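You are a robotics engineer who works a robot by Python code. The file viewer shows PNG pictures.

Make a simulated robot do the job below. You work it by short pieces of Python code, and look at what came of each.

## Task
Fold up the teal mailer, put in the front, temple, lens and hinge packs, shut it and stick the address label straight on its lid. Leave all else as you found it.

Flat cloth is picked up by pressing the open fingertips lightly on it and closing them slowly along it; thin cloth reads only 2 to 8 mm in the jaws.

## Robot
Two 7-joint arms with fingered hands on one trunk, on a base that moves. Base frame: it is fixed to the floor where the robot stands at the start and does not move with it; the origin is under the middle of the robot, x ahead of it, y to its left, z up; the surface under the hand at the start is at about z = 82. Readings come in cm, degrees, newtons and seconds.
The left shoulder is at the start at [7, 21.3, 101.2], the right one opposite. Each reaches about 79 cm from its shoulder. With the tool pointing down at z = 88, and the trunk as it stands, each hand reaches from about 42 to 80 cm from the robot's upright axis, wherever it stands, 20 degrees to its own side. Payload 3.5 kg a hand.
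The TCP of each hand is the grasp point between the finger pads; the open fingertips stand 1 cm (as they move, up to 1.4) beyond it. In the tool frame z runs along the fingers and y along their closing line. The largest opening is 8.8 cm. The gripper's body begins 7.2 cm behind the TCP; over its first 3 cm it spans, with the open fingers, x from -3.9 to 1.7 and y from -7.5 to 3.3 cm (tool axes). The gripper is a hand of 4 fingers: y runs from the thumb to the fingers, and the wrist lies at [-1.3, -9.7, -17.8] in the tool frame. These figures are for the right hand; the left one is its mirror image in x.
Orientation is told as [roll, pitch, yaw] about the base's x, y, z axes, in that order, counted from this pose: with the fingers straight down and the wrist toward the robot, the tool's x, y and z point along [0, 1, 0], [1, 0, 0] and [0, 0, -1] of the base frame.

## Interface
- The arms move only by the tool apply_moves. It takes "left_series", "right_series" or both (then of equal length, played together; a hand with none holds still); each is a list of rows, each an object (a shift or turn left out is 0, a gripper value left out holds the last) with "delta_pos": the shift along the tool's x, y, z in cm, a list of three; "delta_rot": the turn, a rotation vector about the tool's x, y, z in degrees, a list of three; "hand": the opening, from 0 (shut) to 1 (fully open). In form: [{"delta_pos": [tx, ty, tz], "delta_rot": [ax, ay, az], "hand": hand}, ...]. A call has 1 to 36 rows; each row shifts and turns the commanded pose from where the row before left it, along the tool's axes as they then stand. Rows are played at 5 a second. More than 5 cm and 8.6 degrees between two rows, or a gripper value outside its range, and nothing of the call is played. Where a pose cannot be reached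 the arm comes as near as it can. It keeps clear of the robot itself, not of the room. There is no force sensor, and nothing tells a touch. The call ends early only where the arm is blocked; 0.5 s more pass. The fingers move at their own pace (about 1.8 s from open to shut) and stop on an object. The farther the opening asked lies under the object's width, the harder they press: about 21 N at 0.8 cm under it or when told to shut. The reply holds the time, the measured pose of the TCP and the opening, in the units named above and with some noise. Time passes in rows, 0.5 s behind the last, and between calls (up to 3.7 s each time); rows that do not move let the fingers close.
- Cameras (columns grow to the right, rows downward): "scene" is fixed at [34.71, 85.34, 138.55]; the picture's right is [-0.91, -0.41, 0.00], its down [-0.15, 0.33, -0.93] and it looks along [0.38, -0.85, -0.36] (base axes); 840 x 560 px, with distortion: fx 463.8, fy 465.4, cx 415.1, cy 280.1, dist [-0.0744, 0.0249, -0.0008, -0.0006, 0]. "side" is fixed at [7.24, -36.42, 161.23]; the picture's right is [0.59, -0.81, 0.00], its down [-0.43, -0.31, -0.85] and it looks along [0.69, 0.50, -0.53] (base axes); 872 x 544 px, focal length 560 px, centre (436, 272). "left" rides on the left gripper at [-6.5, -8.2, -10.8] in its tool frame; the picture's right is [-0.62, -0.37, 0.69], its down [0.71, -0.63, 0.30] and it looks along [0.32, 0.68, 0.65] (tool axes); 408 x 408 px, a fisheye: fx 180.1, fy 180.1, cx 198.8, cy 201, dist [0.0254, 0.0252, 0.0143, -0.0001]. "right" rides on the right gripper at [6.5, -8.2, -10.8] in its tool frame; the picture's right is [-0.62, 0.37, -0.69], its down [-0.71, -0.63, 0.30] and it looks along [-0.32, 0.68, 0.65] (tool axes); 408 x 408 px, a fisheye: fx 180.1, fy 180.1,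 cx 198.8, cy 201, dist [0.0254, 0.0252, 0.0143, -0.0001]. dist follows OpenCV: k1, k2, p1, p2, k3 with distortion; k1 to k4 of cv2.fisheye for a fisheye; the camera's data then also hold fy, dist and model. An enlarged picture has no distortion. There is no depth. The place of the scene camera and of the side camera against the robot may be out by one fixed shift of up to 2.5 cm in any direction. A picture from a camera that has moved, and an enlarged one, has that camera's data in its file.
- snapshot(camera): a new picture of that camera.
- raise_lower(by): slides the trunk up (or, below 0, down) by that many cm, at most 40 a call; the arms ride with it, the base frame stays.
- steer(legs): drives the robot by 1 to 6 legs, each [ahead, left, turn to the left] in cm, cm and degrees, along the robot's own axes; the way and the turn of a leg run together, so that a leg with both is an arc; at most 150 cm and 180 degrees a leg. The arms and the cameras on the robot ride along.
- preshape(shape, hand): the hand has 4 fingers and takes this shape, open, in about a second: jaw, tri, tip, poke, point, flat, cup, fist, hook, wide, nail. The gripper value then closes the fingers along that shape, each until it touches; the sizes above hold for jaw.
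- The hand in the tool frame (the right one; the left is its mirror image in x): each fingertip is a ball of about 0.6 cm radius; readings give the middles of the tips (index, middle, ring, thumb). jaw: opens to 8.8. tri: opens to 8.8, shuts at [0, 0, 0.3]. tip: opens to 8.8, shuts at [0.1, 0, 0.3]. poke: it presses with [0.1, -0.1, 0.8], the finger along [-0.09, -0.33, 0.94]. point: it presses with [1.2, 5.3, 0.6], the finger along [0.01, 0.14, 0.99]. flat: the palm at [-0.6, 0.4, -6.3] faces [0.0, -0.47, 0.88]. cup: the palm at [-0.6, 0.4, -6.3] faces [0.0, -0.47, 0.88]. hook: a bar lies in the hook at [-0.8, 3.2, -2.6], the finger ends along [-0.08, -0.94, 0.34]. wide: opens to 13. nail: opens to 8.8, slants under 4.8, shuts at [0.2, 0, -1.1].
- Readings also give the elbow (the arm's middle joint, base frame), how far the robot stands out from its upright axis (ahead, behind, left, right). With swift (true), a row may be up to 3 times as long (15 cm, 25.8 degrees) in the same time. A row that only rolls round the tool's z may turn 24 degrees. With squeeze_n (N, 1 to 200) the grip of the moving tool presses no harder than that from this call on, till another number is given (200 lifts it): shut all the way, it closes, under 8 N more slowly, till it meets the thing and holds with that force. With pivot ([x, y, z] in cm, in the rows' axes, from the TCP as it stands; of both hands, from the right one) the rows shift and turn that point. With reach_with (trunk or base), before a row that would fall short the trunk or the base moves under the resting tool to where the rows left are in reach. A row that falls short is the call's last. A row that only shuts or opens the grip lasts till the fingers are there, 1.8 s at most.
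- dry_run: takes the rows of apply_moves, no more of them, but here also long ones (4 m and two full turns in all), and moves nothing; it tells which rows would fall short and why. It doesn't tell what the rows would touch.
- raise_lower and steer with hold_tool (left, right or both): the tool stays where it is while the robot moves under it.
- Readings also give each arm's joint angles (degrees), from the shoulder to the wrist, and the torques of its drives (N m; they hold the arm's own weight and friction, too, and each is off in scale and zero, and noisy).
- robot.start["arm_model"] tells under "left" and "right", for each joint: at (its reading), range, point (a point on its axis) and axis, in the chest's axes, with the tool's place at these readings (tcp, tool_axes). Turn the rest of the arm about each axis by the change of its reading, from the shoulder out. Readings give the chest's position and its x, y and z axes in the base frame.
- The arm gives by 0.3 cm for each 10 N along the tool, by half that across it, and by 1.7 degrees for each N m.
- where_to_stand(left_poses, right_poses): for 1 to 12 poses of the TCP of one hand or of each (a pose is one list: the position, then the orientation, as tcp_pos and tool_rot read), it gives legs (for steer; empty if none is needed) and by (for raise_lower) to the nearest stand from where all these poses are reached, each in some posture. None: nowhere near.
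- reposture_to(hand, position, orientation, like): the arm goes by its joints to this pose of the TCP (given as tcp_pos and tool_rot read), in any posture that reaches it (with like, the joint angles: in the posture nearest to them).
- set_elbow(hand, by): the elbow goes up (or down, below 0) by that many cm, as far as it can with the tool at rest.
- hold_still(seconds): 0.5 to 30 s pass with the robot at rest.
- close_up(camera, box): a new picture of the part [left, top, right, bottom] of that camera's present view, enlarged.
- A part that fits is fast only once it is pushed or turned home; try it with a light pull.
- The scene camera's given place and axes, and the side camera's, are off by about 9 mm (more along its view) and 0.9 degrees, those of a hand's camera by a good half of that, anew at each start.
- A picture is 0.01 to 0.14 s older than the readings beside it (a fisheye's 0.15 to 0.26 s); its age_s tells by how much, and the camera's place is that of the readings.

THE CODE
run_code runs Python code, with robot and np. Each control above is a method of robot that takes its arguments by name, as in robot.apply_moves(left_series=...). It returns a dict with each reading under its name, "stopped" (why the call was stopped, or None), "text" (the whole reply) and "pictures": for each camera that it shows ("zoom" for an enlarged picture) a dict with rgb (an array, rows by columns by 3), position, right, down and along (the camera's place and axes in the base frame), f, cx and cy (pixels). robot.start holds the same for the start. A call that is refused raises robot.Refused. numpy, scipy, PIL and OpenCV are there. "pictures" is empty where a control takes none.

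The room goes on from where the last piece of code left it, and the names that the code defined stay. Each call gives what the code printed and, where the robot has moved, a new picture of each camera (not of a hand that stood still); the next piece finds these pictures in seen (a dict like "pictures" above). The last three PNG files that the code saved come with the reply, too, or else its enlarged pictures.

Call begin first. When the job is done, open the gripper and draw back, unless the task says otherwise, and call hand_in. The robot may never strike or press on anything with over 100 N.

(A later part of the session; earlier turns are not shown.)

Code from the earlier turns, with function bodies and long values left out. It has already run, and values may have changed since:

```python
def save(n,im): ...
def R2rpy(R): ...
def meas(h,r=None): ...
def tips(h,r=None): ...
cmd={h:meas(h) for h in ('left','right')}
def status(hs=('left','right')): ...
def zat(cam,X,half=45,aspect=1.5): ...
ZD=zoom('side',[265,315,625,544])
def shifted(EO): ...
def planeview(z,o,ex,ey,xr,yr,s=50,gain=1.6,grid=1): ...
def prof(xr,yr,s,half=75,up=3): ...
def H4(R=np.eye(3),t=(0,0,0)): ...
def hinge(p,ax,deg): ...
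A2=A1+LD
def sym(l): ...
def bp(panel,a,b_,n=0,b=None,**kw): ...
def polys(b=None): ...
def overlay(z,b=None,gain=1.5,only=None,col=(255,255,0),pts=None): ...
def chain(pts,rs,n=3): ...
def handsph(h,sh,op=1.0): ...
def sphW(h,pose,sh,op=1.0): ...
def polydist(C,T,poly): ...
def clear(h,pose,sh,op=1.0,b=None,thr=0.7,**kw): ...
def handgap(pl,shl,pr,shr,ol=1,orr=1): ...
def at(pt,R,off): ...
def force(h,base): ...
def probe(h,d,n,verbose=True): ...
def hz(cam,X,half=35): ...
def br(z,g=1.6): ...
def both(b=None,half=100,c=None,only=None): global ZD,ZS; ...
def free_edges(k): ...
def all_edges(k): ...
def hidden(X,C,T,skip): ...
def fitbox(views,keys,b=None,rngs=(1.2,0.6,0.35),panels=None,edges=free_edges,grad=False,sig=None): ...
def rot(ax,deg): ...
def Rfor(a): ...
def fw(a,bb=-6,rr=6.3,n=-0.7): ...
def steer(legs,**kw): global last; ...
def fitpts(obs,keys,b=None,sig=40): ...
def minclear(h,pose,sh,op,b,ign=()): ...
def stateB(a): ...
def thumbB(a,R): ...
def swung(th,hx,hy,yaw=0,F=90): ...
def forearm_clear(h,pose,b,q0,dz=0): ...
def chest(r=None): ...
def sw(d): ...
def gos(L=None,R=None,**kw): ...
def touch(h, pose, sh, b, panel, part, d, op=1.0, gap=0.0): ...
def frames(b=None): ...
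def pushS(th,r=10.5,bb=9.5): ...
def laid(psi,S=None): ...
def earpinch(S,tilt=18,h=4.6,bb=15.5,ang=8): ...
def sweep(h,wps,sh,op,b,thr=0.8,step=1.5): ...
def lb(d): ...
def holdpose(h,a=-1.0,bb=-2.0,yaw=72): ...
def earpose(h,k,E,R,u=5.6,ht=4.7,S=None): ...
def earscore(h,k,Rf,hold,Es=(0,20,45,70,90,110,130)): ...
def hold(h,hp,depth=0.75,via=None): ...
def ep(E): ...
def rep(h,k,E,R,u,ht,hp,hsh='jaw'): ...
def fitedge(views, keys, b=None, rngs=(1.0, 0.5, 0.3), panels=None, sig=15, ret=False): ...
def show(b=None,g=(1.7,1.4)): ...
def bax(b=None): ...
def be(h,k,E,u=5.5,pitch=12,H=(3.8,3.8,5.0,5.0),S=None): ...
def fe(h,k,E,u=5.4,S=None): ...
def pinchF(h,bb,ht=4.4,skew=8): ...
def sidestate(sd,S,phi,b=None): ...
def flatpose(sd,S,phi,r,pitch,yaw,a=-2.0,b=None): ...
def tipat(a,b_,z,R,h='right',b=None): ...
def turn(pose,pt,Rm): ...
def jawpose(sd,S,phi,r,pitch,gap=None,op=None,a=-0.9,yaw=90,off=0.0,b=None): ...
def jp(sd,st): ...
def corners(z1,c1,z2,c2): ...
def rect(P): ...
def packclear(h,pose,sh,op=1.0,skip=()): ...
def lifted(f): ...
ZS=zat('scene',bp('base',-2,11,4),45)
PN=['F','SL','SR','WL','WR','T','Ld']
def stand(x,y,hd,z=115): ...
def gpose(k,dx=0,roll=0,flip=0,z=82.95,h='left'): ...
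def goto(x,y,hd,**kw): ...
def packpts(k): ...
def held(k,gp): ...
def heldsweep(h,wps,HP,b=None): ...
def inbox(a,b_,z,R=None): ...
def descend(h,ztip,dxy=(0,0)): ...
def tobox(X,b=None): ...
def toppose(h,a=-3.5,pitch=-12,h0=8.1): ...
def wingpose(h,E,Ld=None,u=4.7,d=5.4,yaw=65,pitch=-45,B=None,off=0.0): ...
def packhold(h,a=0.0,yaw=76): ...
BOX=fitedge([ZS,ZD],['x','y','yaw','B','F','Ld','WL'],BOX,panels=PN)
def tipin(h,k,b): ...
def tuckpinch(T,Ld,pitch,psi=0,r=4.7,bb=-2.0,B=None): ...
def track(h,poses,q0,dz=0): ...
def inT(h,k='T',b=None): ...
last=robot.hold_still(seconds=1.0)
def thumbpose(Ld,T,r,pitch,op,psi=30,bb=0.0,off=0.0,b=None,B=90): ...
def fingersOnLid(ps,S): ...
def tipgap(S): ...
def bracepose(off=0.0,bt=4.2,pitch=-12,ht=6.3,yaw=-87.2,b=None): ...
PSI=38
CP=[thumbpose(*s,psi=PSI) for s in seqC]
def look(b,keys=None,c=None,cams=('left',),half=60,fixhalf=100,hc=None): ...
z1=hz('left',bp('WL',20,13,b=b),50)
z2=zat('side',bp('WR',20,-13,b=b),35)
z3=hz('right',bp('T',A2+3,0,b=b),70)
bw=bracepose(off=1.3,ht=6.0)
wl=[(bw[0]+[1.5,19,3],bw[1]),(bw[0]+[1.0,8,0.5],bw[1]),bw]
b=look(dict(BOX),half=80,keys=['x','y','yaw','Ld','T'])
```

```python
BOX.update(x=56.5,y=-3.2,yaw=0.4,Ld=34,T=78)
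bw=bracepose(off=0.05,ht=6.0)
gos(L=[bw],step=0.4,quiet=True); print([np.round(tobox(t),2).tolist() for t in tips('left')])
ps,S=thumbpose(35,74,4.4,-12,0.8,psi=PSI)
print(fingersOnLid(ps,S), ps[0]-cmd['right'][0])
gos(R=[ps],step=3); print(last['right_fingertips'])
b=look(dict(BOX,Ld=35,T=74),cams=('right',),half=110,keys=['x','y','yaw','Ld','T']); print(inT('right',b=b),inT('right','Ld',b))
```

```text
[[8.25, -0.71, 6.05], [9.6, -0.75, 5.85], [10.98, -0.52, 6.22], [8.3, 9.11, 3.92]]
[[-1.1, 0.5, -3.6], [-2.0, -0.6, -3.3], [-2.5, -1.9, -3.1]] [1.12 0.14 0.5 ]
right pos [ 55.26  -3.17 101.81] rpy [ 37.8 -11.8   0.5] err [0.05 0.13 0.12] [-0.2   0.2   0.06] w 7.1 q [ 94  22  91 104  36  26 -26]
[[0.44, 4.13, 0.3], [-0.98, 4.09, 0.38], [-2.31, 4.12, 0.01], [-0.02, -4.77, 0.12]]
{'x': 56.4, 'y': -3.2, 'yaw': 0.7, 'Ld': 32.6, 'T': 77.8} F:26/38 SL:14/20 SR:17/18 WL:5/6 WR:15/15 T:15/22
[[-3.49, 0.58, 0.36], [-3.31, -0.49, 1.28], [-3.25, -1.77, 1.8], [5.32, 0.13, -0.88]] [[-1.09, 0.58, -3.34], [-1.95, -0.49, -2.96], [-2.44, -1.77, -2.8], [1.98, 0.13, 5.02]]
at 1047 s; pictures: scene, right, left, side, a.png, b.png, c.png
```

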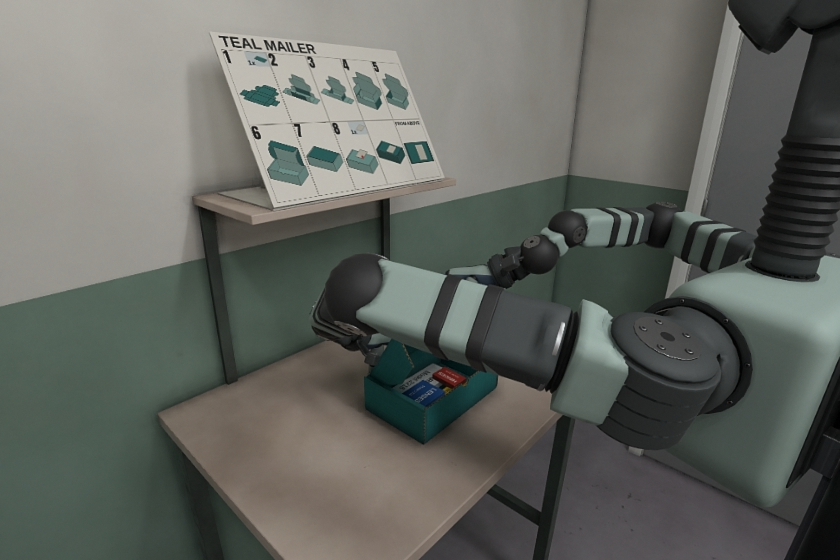

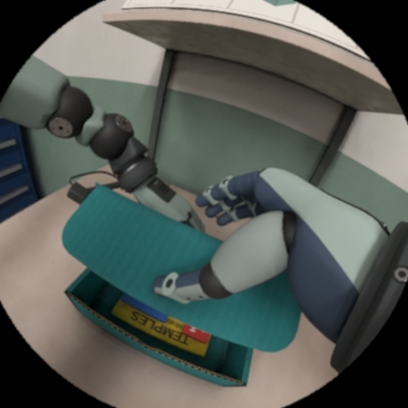

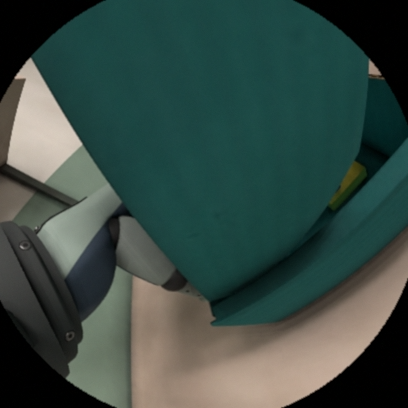

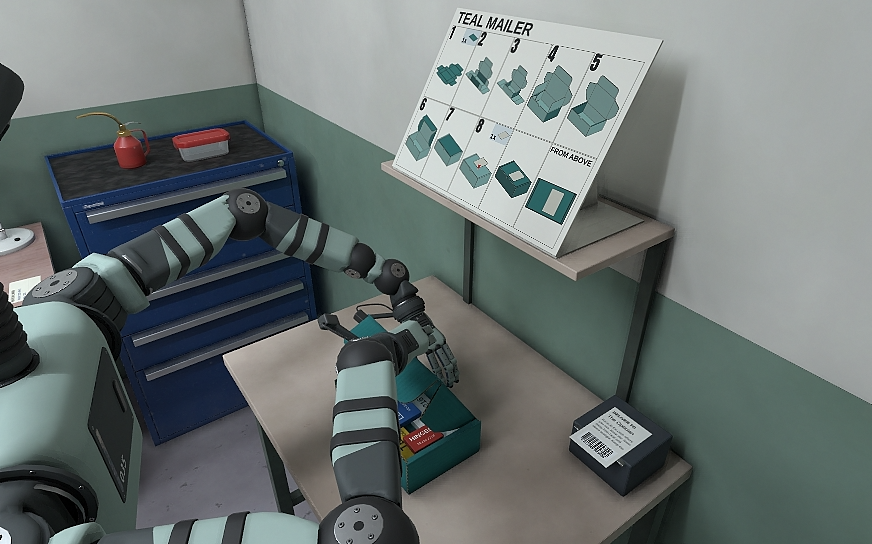

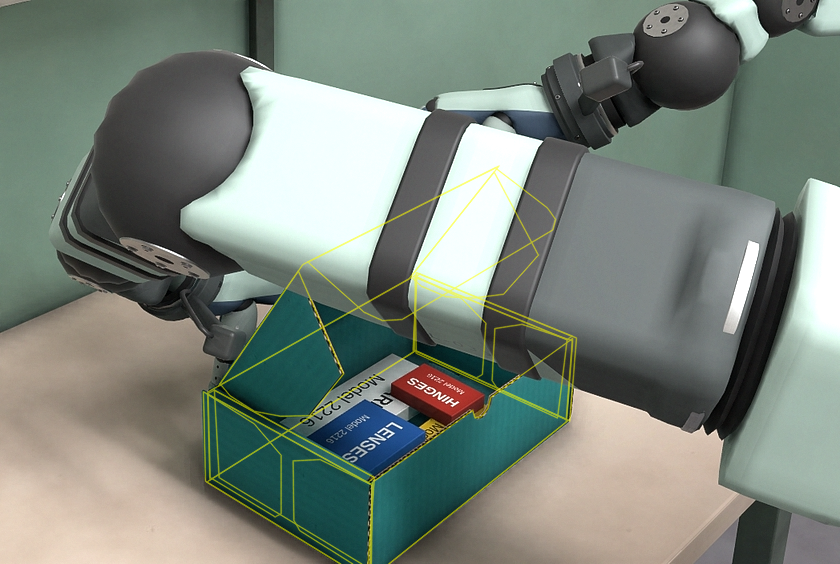

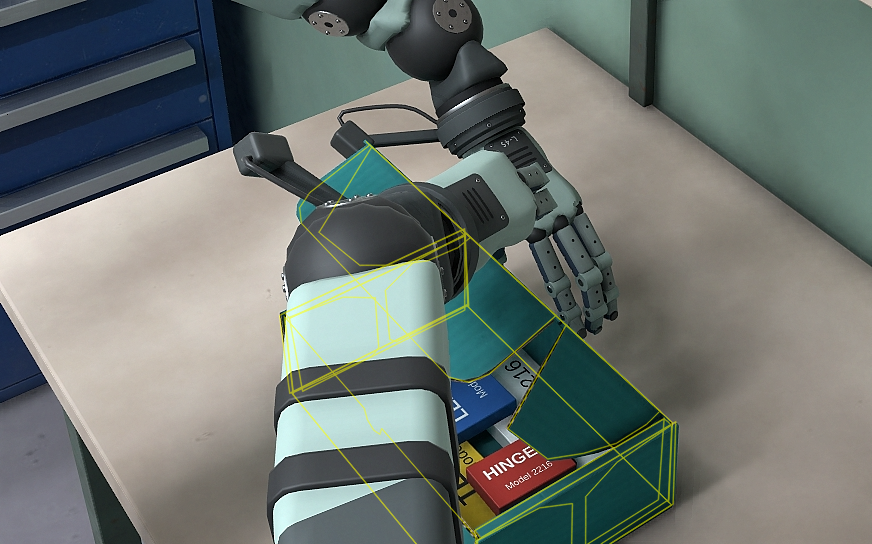

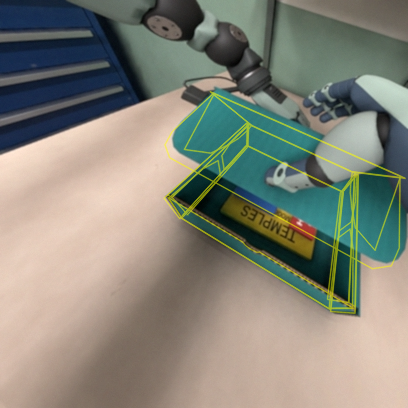

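```python
last=robot.hold_still(seconds=0.5); print(last['right_fingertips'],last['right_grip_width'])
both(b,75,c=bp('Ld',A2-4,0,4,b=b)); b=fitedge([ZS,ZD],['x','y','yaw','Ld','T'],dict(b,T=74,Ld=33),panels=PN); show(b)
print(inT('right',b=b))
z3=hz('right',bp('T',A2+5,0,b=b),100); save('c.png',overlay(z3,b,1.6))
b3=fitedge([z3],['Ld','T'],b,panels=PN,rngs=(1.5,0.7,0.3))
```

```text
[[0.44, 4.13, 0.3], [-0.98, 4.09, 0.38], [-2.31, 4.12, 0.01], [0.03, -4.22, 0.17]] 6.96
{'x': 56.5, 'y': -3.3, 'yaw': 0.5, 'Ld': 30.8, 'T': 80.9} F:15/16 SL:10/10 SR:9/9 WL:7/7 WR:14/14 T:8/11
[[-2.96, 0.61, 0.46], [-2.75, -0.46, 1.37], [-2.69, -1.74, 1.89], [5.28, 0.21, -0.88]]
{'Ld': 30.8, 'T': 81.8} F:1/22 SL:0/6 SR:6/8 T:12/13
at 1053 s; pictures: scene, side, a.png, b.png, c.png
```

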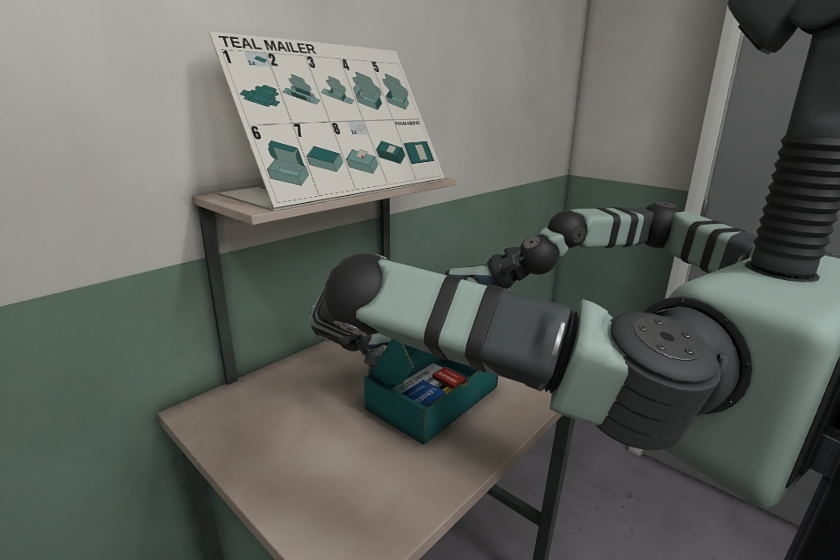

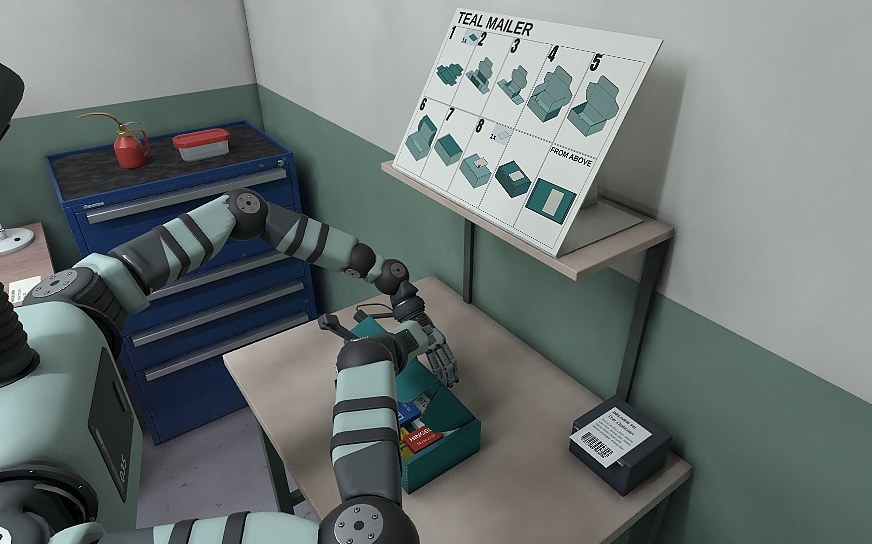

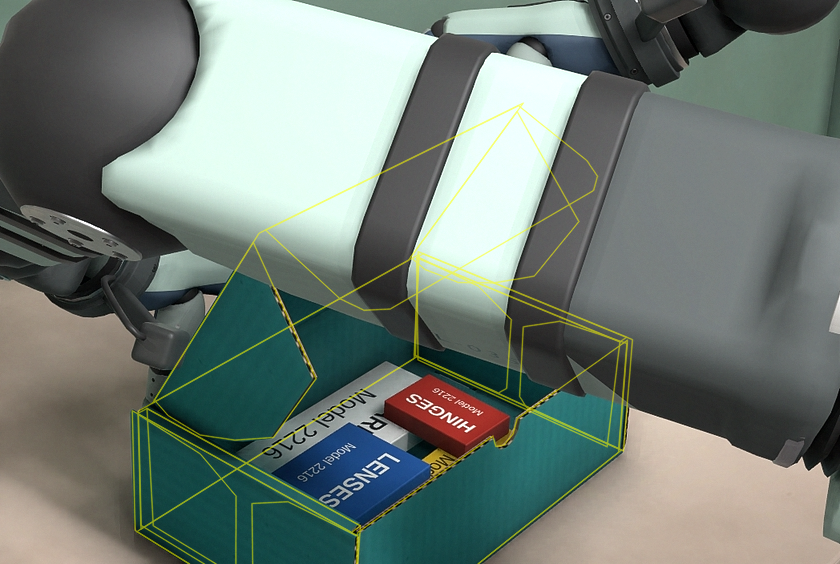

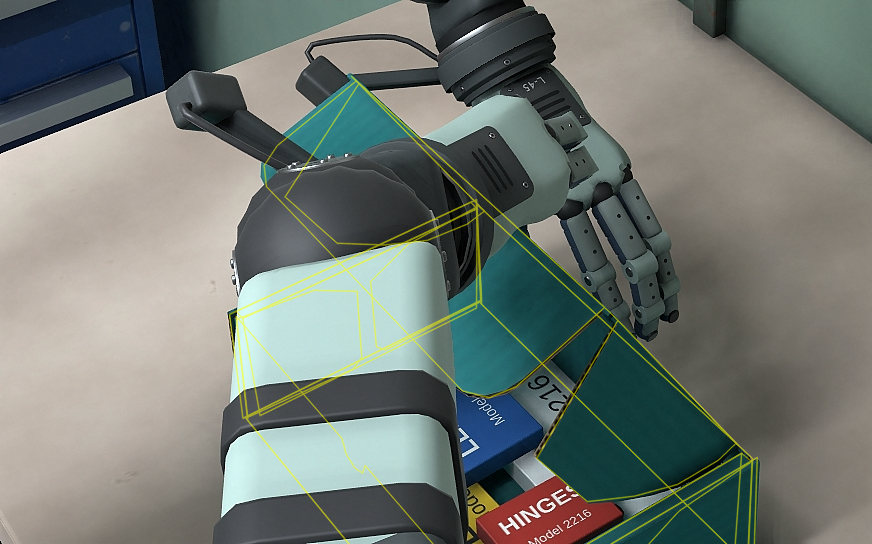

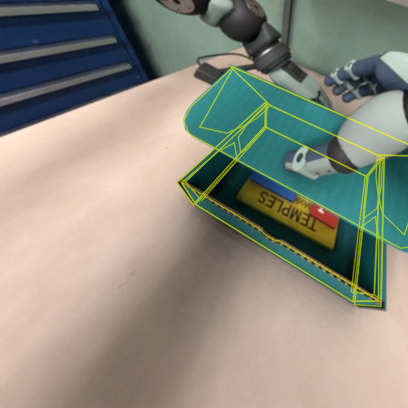

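```python
BOX.update(x=56.5,y=-3.3,yaw=0.4)
w=[thumbpose(Ld,T,5.3,-11,0.8,psi=PSI,off=o)[0][:2] for Ld,T,o in((28,75,0.15),(22,68,0.15),(16,65,0.3),(15,65,1.2))]
gos(R=w,step=0.7,astep=3); print(last['right_fingertips'])
b=dict(BOX,Ld=17,T=66); both(b,90,c=bp('Ld',A2-4,0,4,b=b)); b=fitedge([ZS,ZD],['x','y','yaw','Ld','T'],b,panels=PN,rngs=(1.5,0.7,0.3)); show(b); print(inT('right',b=b))
```

```text
right pos [ 59.34  -3.44 107.3 ] rpy [ 38.  -11.    0.4] err [ 0.03 -0.08 -0.01] [-0.  0. -0.] w 6.9 q [ 99  18  94  92  42  15 -26]
[[0.44, 4.13, 0.3], [-0.98, 4.09, 0.38], [-2.31, 4.12, 0.01], [0.03, -4.22, 0.17]]
{'x': 56.5, 'y': -3.3, 'yaw': 0.4, 'Ld': 21.3, 'T': 65.1} F:15/16 SL:11/11 SR:9/9 WL:8/8 WR:10/10 T:7/8
[[-4.57, 0.34, -5.29], [-4.77, -0.73, -4.37], [-4.92, -2.0, -3.87], [3.48, -0.06, -3.09]]
at 1059 s; pictures: scene, right, side, a.png, b.png
```

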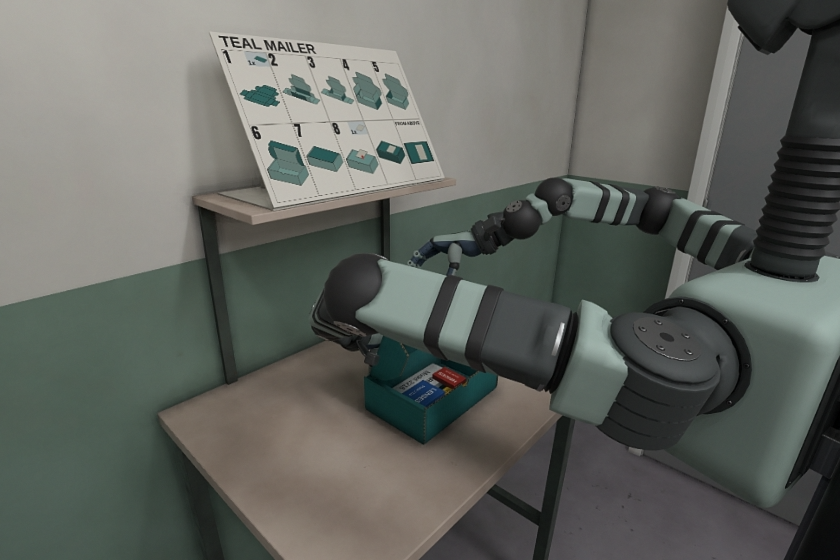

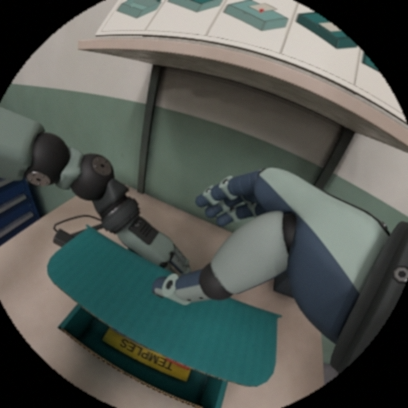

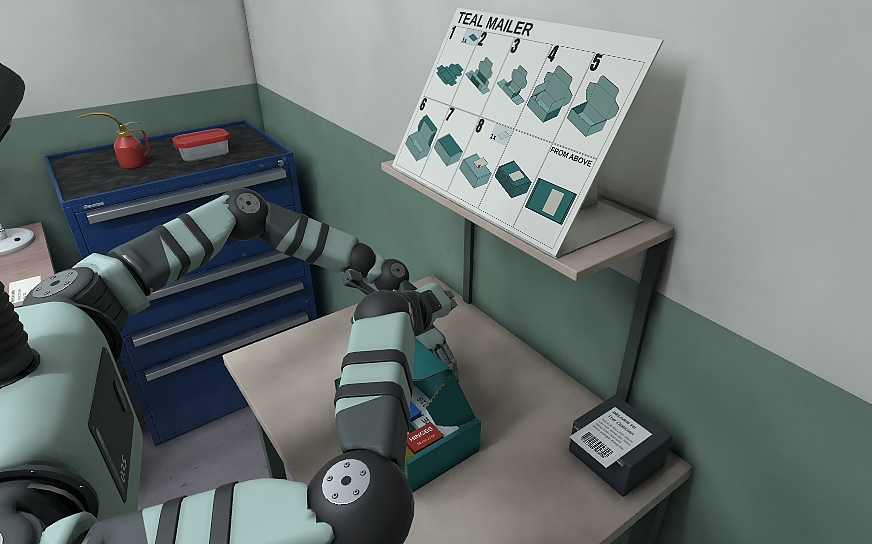

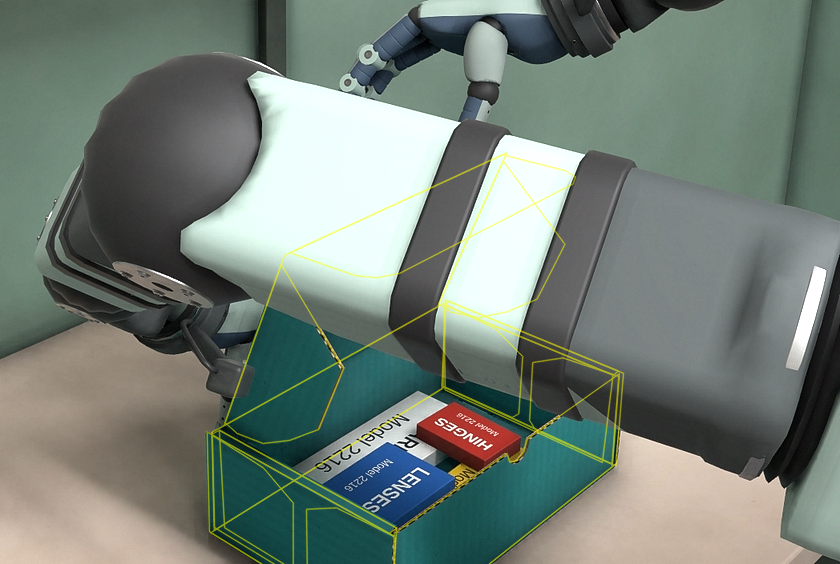

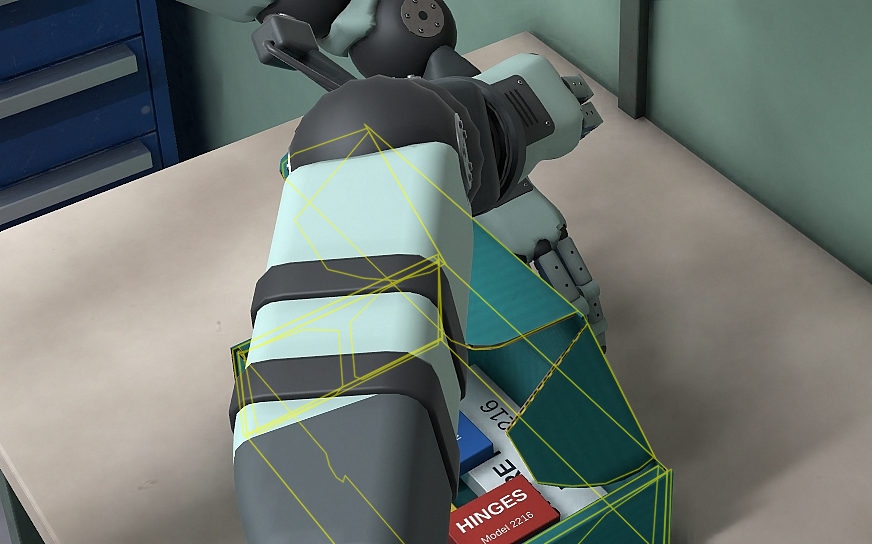

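```python
def tp_(Ld,T,r,pitch,off=0.15,op=0.8,bb=0.0): return thumbpose(Ld,T,r,pitch,op,psi=PSI,off=off,bb=bb)[0][:2]
w=[tp_(21.3,65,4.5,-11,1.2),tp_(21.5,65.5,4.5,-11),tp_(30,70,4.45,-12),tp_(40,74,4.35,-15),tp_(47,78,4.3,-20)]
gos(R=w,step=0.6,astep=3); print(last['right_fingertips'])
def lk(b,half=75,rngs=(1.2,0.6,0.3),keys=('x','y','yaw','Ld','T')):
    both(b,half,c=bp('base',-2,0,7,b=b)); b=fitedge([ZS,ZD],list(keys),b,panels=PN,rngs=rngs); show(b); print(inT('right',b=b)[3],'tip gap,height',tipgap(b)); return b
b=lk(dict(b,Ld=46,T=79))
```

```text
right pos [53.13 -3.28 99.31] rpy [ 38.  -19.5   0.4] err [0.01 0.13 0.07] [-0.   0.5 -0. ] w 7.0 q [ 89  26  86 114  24  37 -36]
[[0.44, 4.13, 0.3], [-0.98, 4.09, 0.38], [-2.31, 4.12, 0.01], [0.03, -4.22, 0.17]]
{'x': 56.4, 'y': -3.2, 'yaw': 0.5, 'Ld': 44.6, 'T': 80.2} F:20/21 SL:16/16 SR:12/12 WL:7/7 T:13/20 WR:12/12
[4.76, 0.13, -0.8] tip gap,height (np.float64(-1.05), np.float64(6.55))
at 1064 s; pictures: scene, right, left, side, a.png, b.png
```

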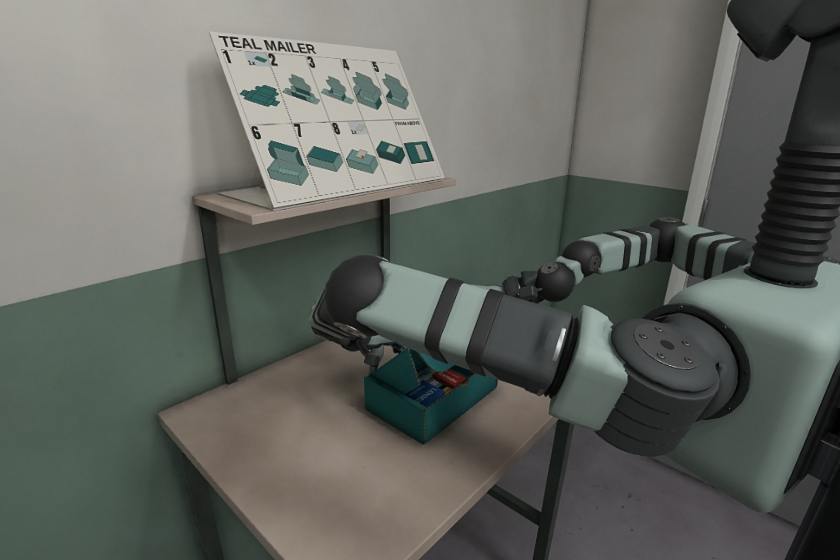

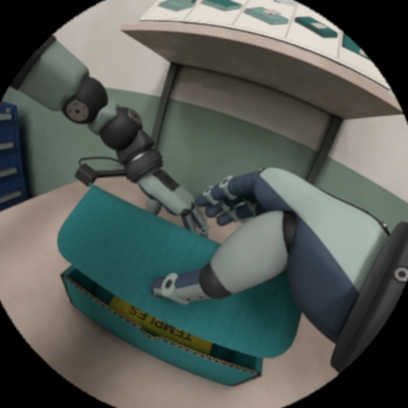

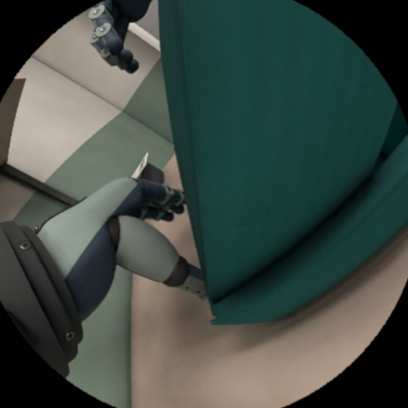

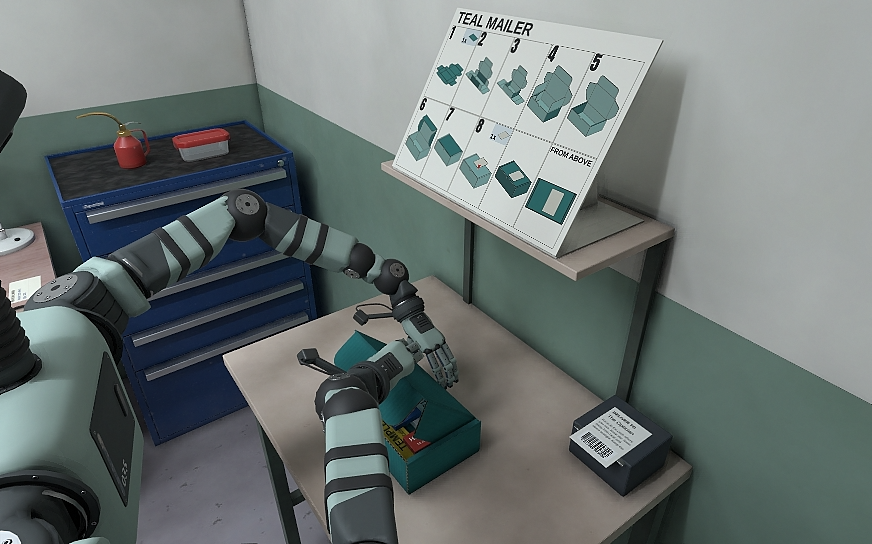

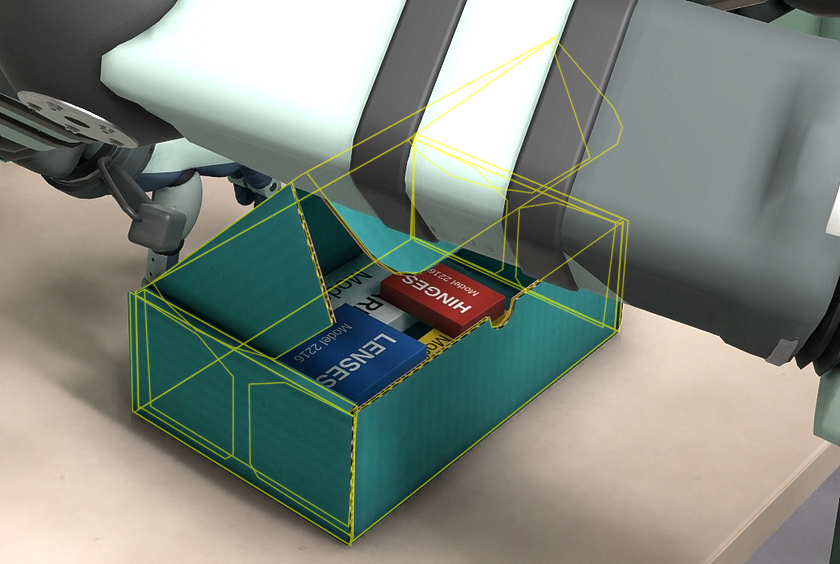

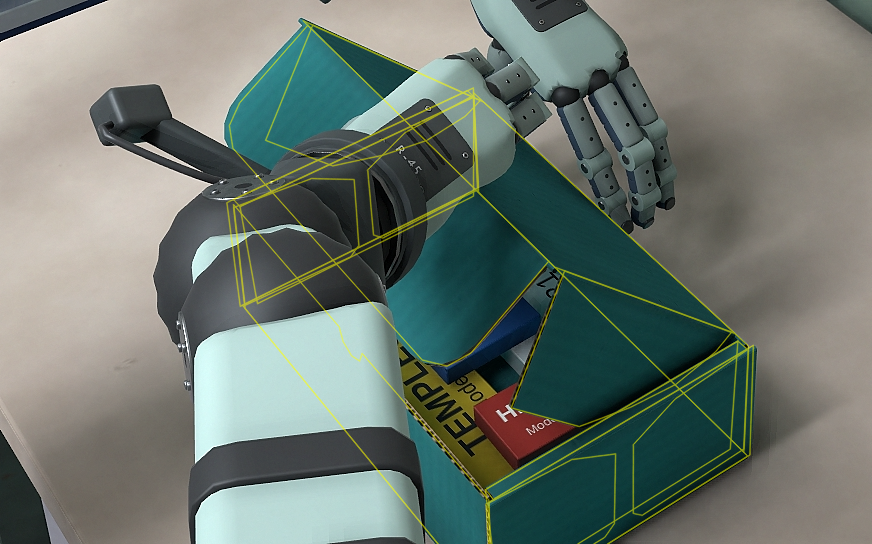

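```python
BOX.update(x=56.45,y=-3.25,yaw=0.45)
w=[tp_(51,85,4.7,-26,0.1),tp_(56,95,4.65,-32,0.1)]
gos(R=w,step=0.4,astep=3); print(last['right_fingertips']); status(['left'])
b=lk(dict(b,Ld=55,T=94),keys=('x','y','yaw','Ld','T','B'))
z3=hz('right',bp('T',A2+6,0,b=b),100); save('c.png',overlay(z3,b,1.6))
```

```text
right pos [52.25 -3.35 96.33] rpy [ 38.  -31.9   0.2] err [-0.05  0.02  0.02] [-0.    0.1  -0.25] w 7.05 q [ 80  28  76 116 -12  43 -69]
[[0.44, 4.13, 0.3], [-0.98, 4.09, 0.38], [-2.31, 4.12, 0.01], [0.03, -4.22, 0.17]]
left pos [64.88  1.08 87.52] rpy [ -0.2 -12.1 -87. ] err [-0.06 -0.03  0.05] [-0.11  0.19 -0.24] w 7.82 q [104  37  38  70  -4 -42 -93]
{'x': 56.6, 'y': -3.3, 'yaw': 0.8, 'Ld': 56.4, 'T': 89.9, 'B': 90.5} F:19/20 SL:22/22 SR:11/12 WL:7/7 T:24/27 WR:8/8
[4.61, 0.15, -0.6] tip gap,height (np.float64(-1.21), np.float64(2.44))
at 1069 s; pictures: scene, right, left, side, a.png, b.png, c.png
```

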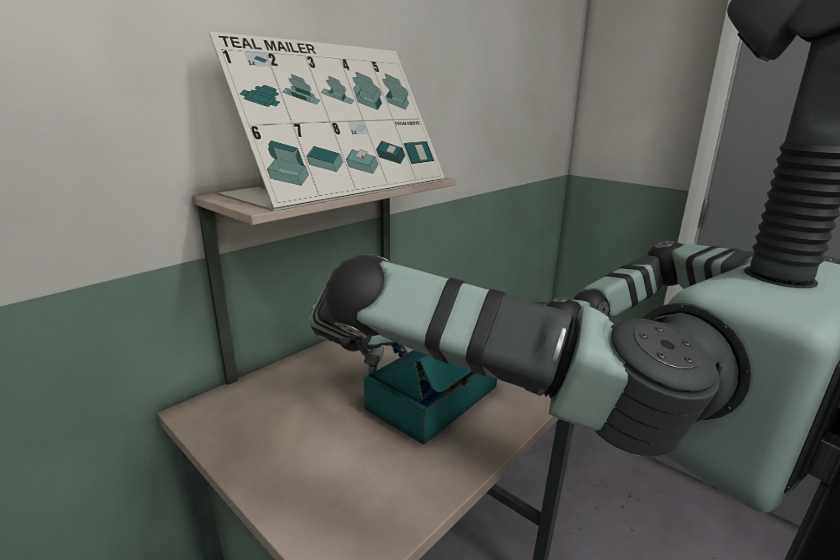

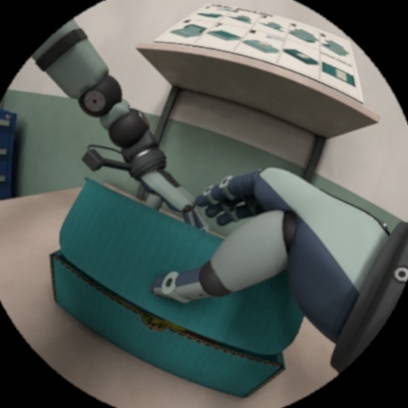

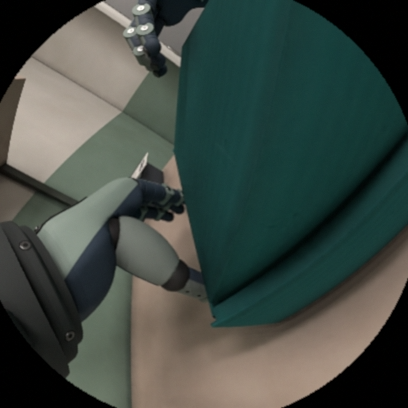

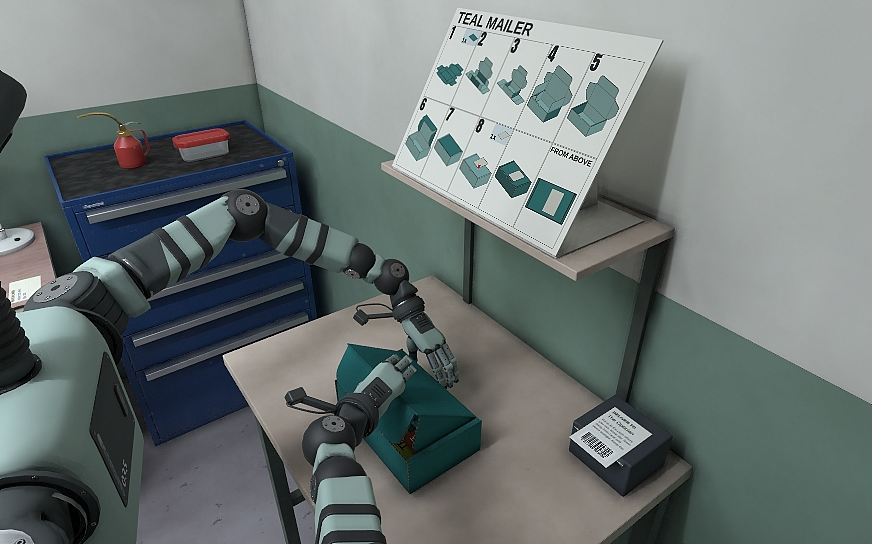

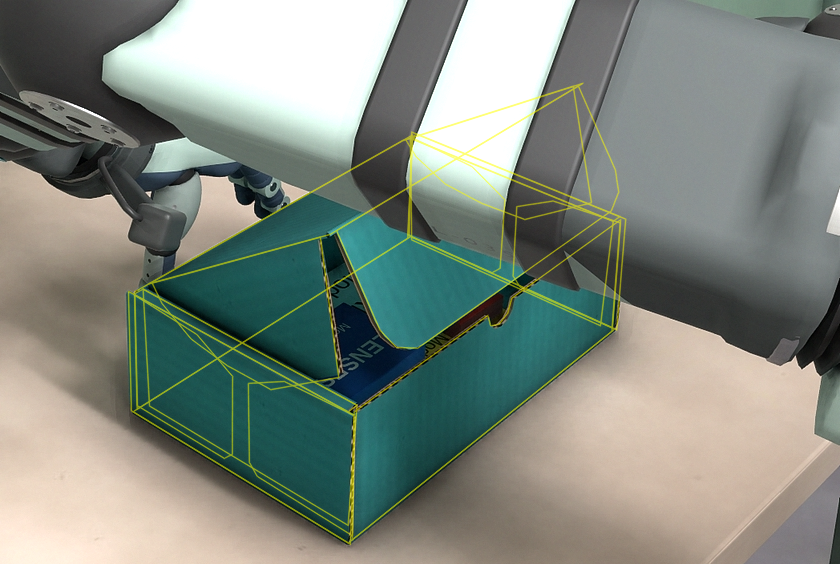

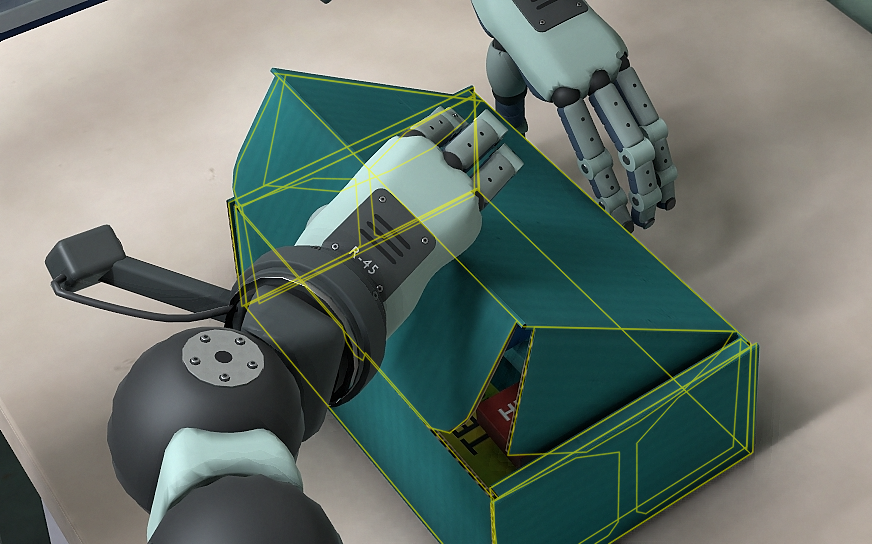

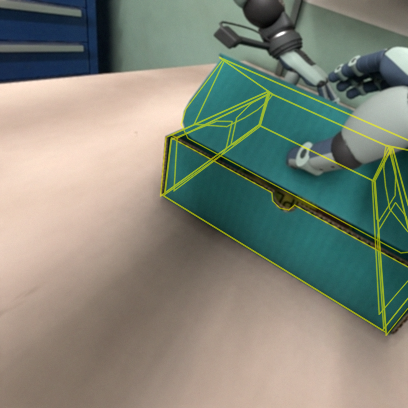

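```python
def steerT(b,Ld,T,dpitch=0,steps=2):
    v=inT('right',b=b)[3]; out=[]; p0,R0=cmd['right']; th=np.array(last['right_fingertips'][3]); X0=bp('T',A2+v[0],v[1],v[2],b=b)
    for k in range(1,steps+1):
        f=k/steps; S=dict(b,Ld=b['Ld']+(Ld-b['Ld'])*f,T=b['T']+(T-b['T'])*f)
        X1=bp('T',A2+v[0],v[1],v[2],b=S); R=rot(bax(b)[1],dpitch*f)@R0
        out.append((p0+R0@th+(X1-X0)-R@th,R))
    return out
w=steerT(b,58.5,103.5,-3); print(w[-1][0]-cmd['right'][0],R2rpy(w[-1][1]))
gos(R=w,step=0.3,astep=3); status(['left'])
b=lk(dict(b,Ld=58.5,T=102),keys=('x','y','yaw','Ld','T','B'))
z3=hz('right',bp('T',A2+6,0,b=b),100); save('c.png',overlay(z3,b,1.6))
```

```text
[ 0.65  0.01 -0.96] [ 38.02 -35.     0.44]
right pos [52.88 -3.29 95.63] rpy [ 37.9 -35.    0.5] err [-0.09  0.07  0.28] [-0.1  -0.   -0.01] w 7.27 q [ 78  27  73 114 -20  41 -76]
left pos [64.88  1.09 87.52] rpy [ -0.2 -12.1 -87.1] err [-0.07 -0.02  0.05] [-0.11  0.19 -0.34] w 7.78 q [104  37  38  70  -4 -42 -93]
{'x': 56.6, 'y': -3.2, 'yaw': 1.0, 'Ld': 59.0, 'T': 103.4, 'B': 90.4} F:28/29 SL:24/24 SR:11/12 WL:7/7 T:26/34 WR:7/7
[4.43, 0.19, -0.74] tip gap,height (np.float64(0.14), np.float64(1.1))
at 1076 s; pictures: scene, right, side, a.png, b.png, c.png
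```

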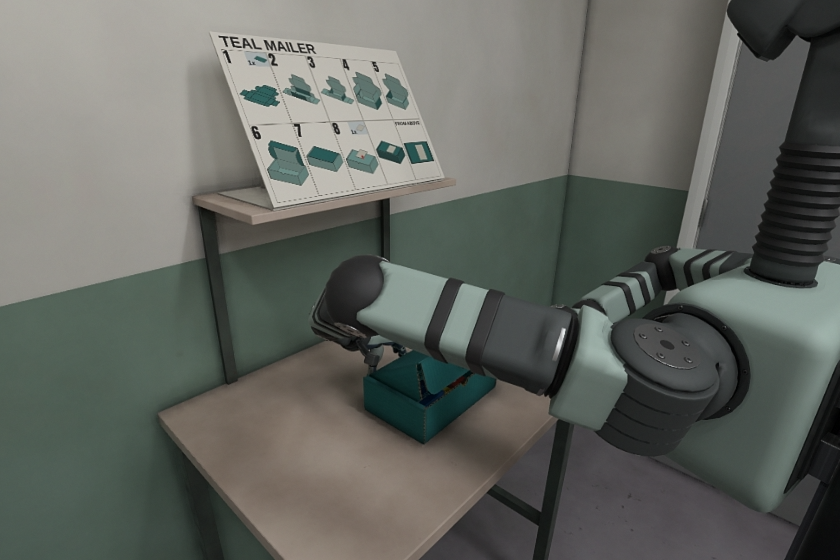

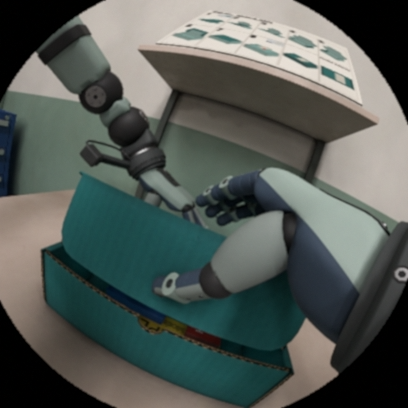

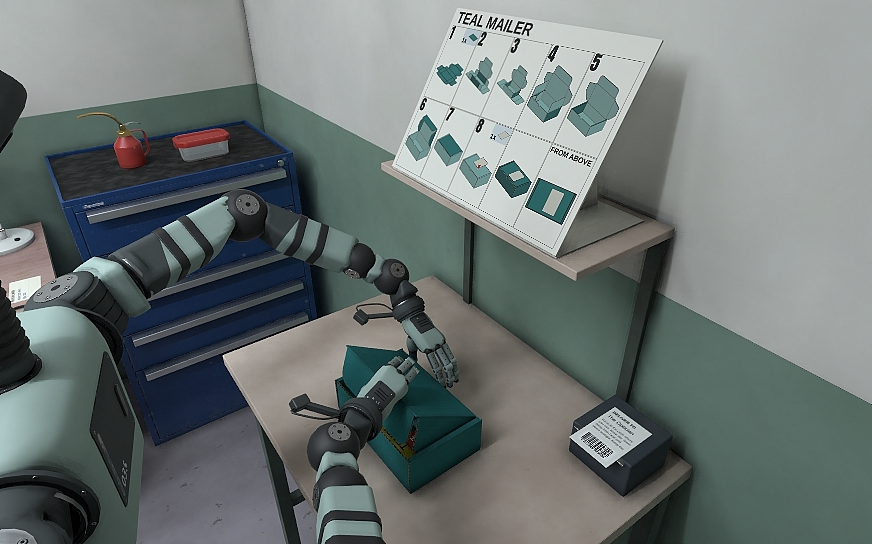

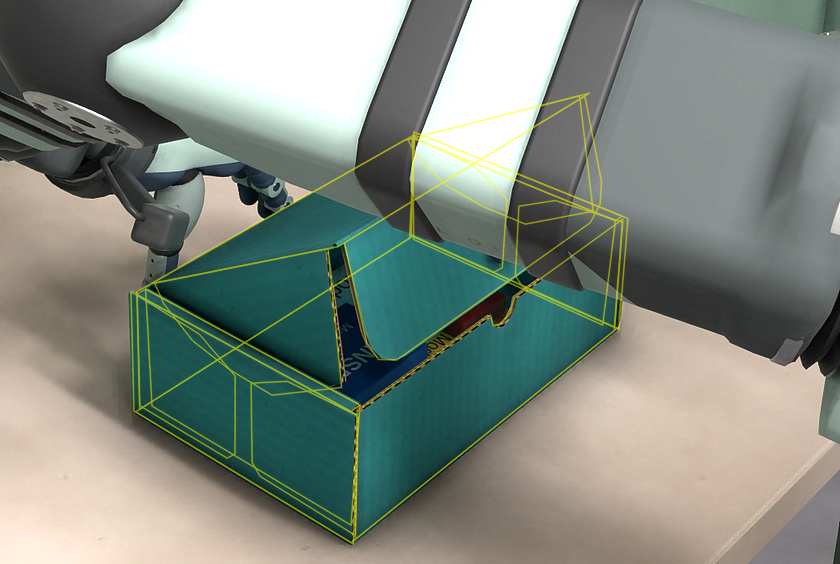

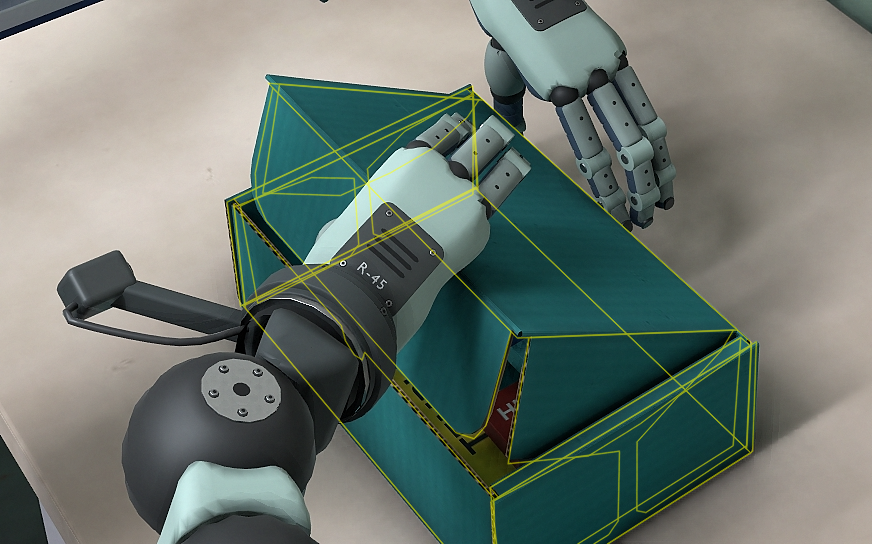

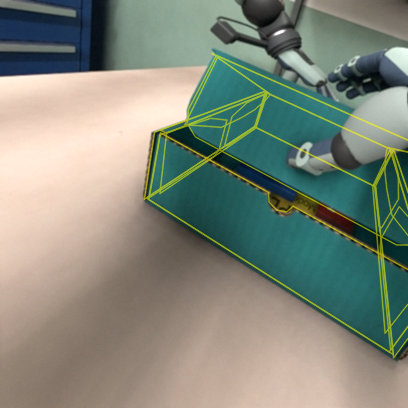

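```python
w=steerT(b,61,104.8,-1,1)+steerT(b,66,104.5,-4,2)[1:]
print([np.round(x[0]-cmd['right'][0],2) for x in w])
gos(R=w,step=0.3,astep=3)
b=lk(dict(b,Ld=65.5,T=104.5),keys=('x','y','yaw','Ld','T','F'))
z3=hz('right',bp('T',A2+6,0,b=b),100); save('c.png',overlay(z3,b,1.6,only=['base']))
```

```text
[array([-0.06, -0.  , -0.51]), array([-0.42, -0.01, -1.61])]
right pos [52.45 -3.45 93.85] rpy [ 37.9 -38.6   0.6] err [-0.08 -0.08  0.1 ] [-0.14  0.4   0.08] w 7.03 q [ 73  27  71 112 -31  38 -87]
{'x': 56.6, 'y': -3.3, 'yaw': 1.7, 'Ld': 65.4, 'T': 105.2, 'F': 90.9} F:29/30 SL:24/24 SR:11/11 WL:6/6 T:17/23 WR:7/7
[4.61, 0.12, -0.8] tip gap,height (np.float64(0.31), np.float64(-0.59))
at 1082 s; pictures: scene, right, side, a.png, b.png, c.png
```

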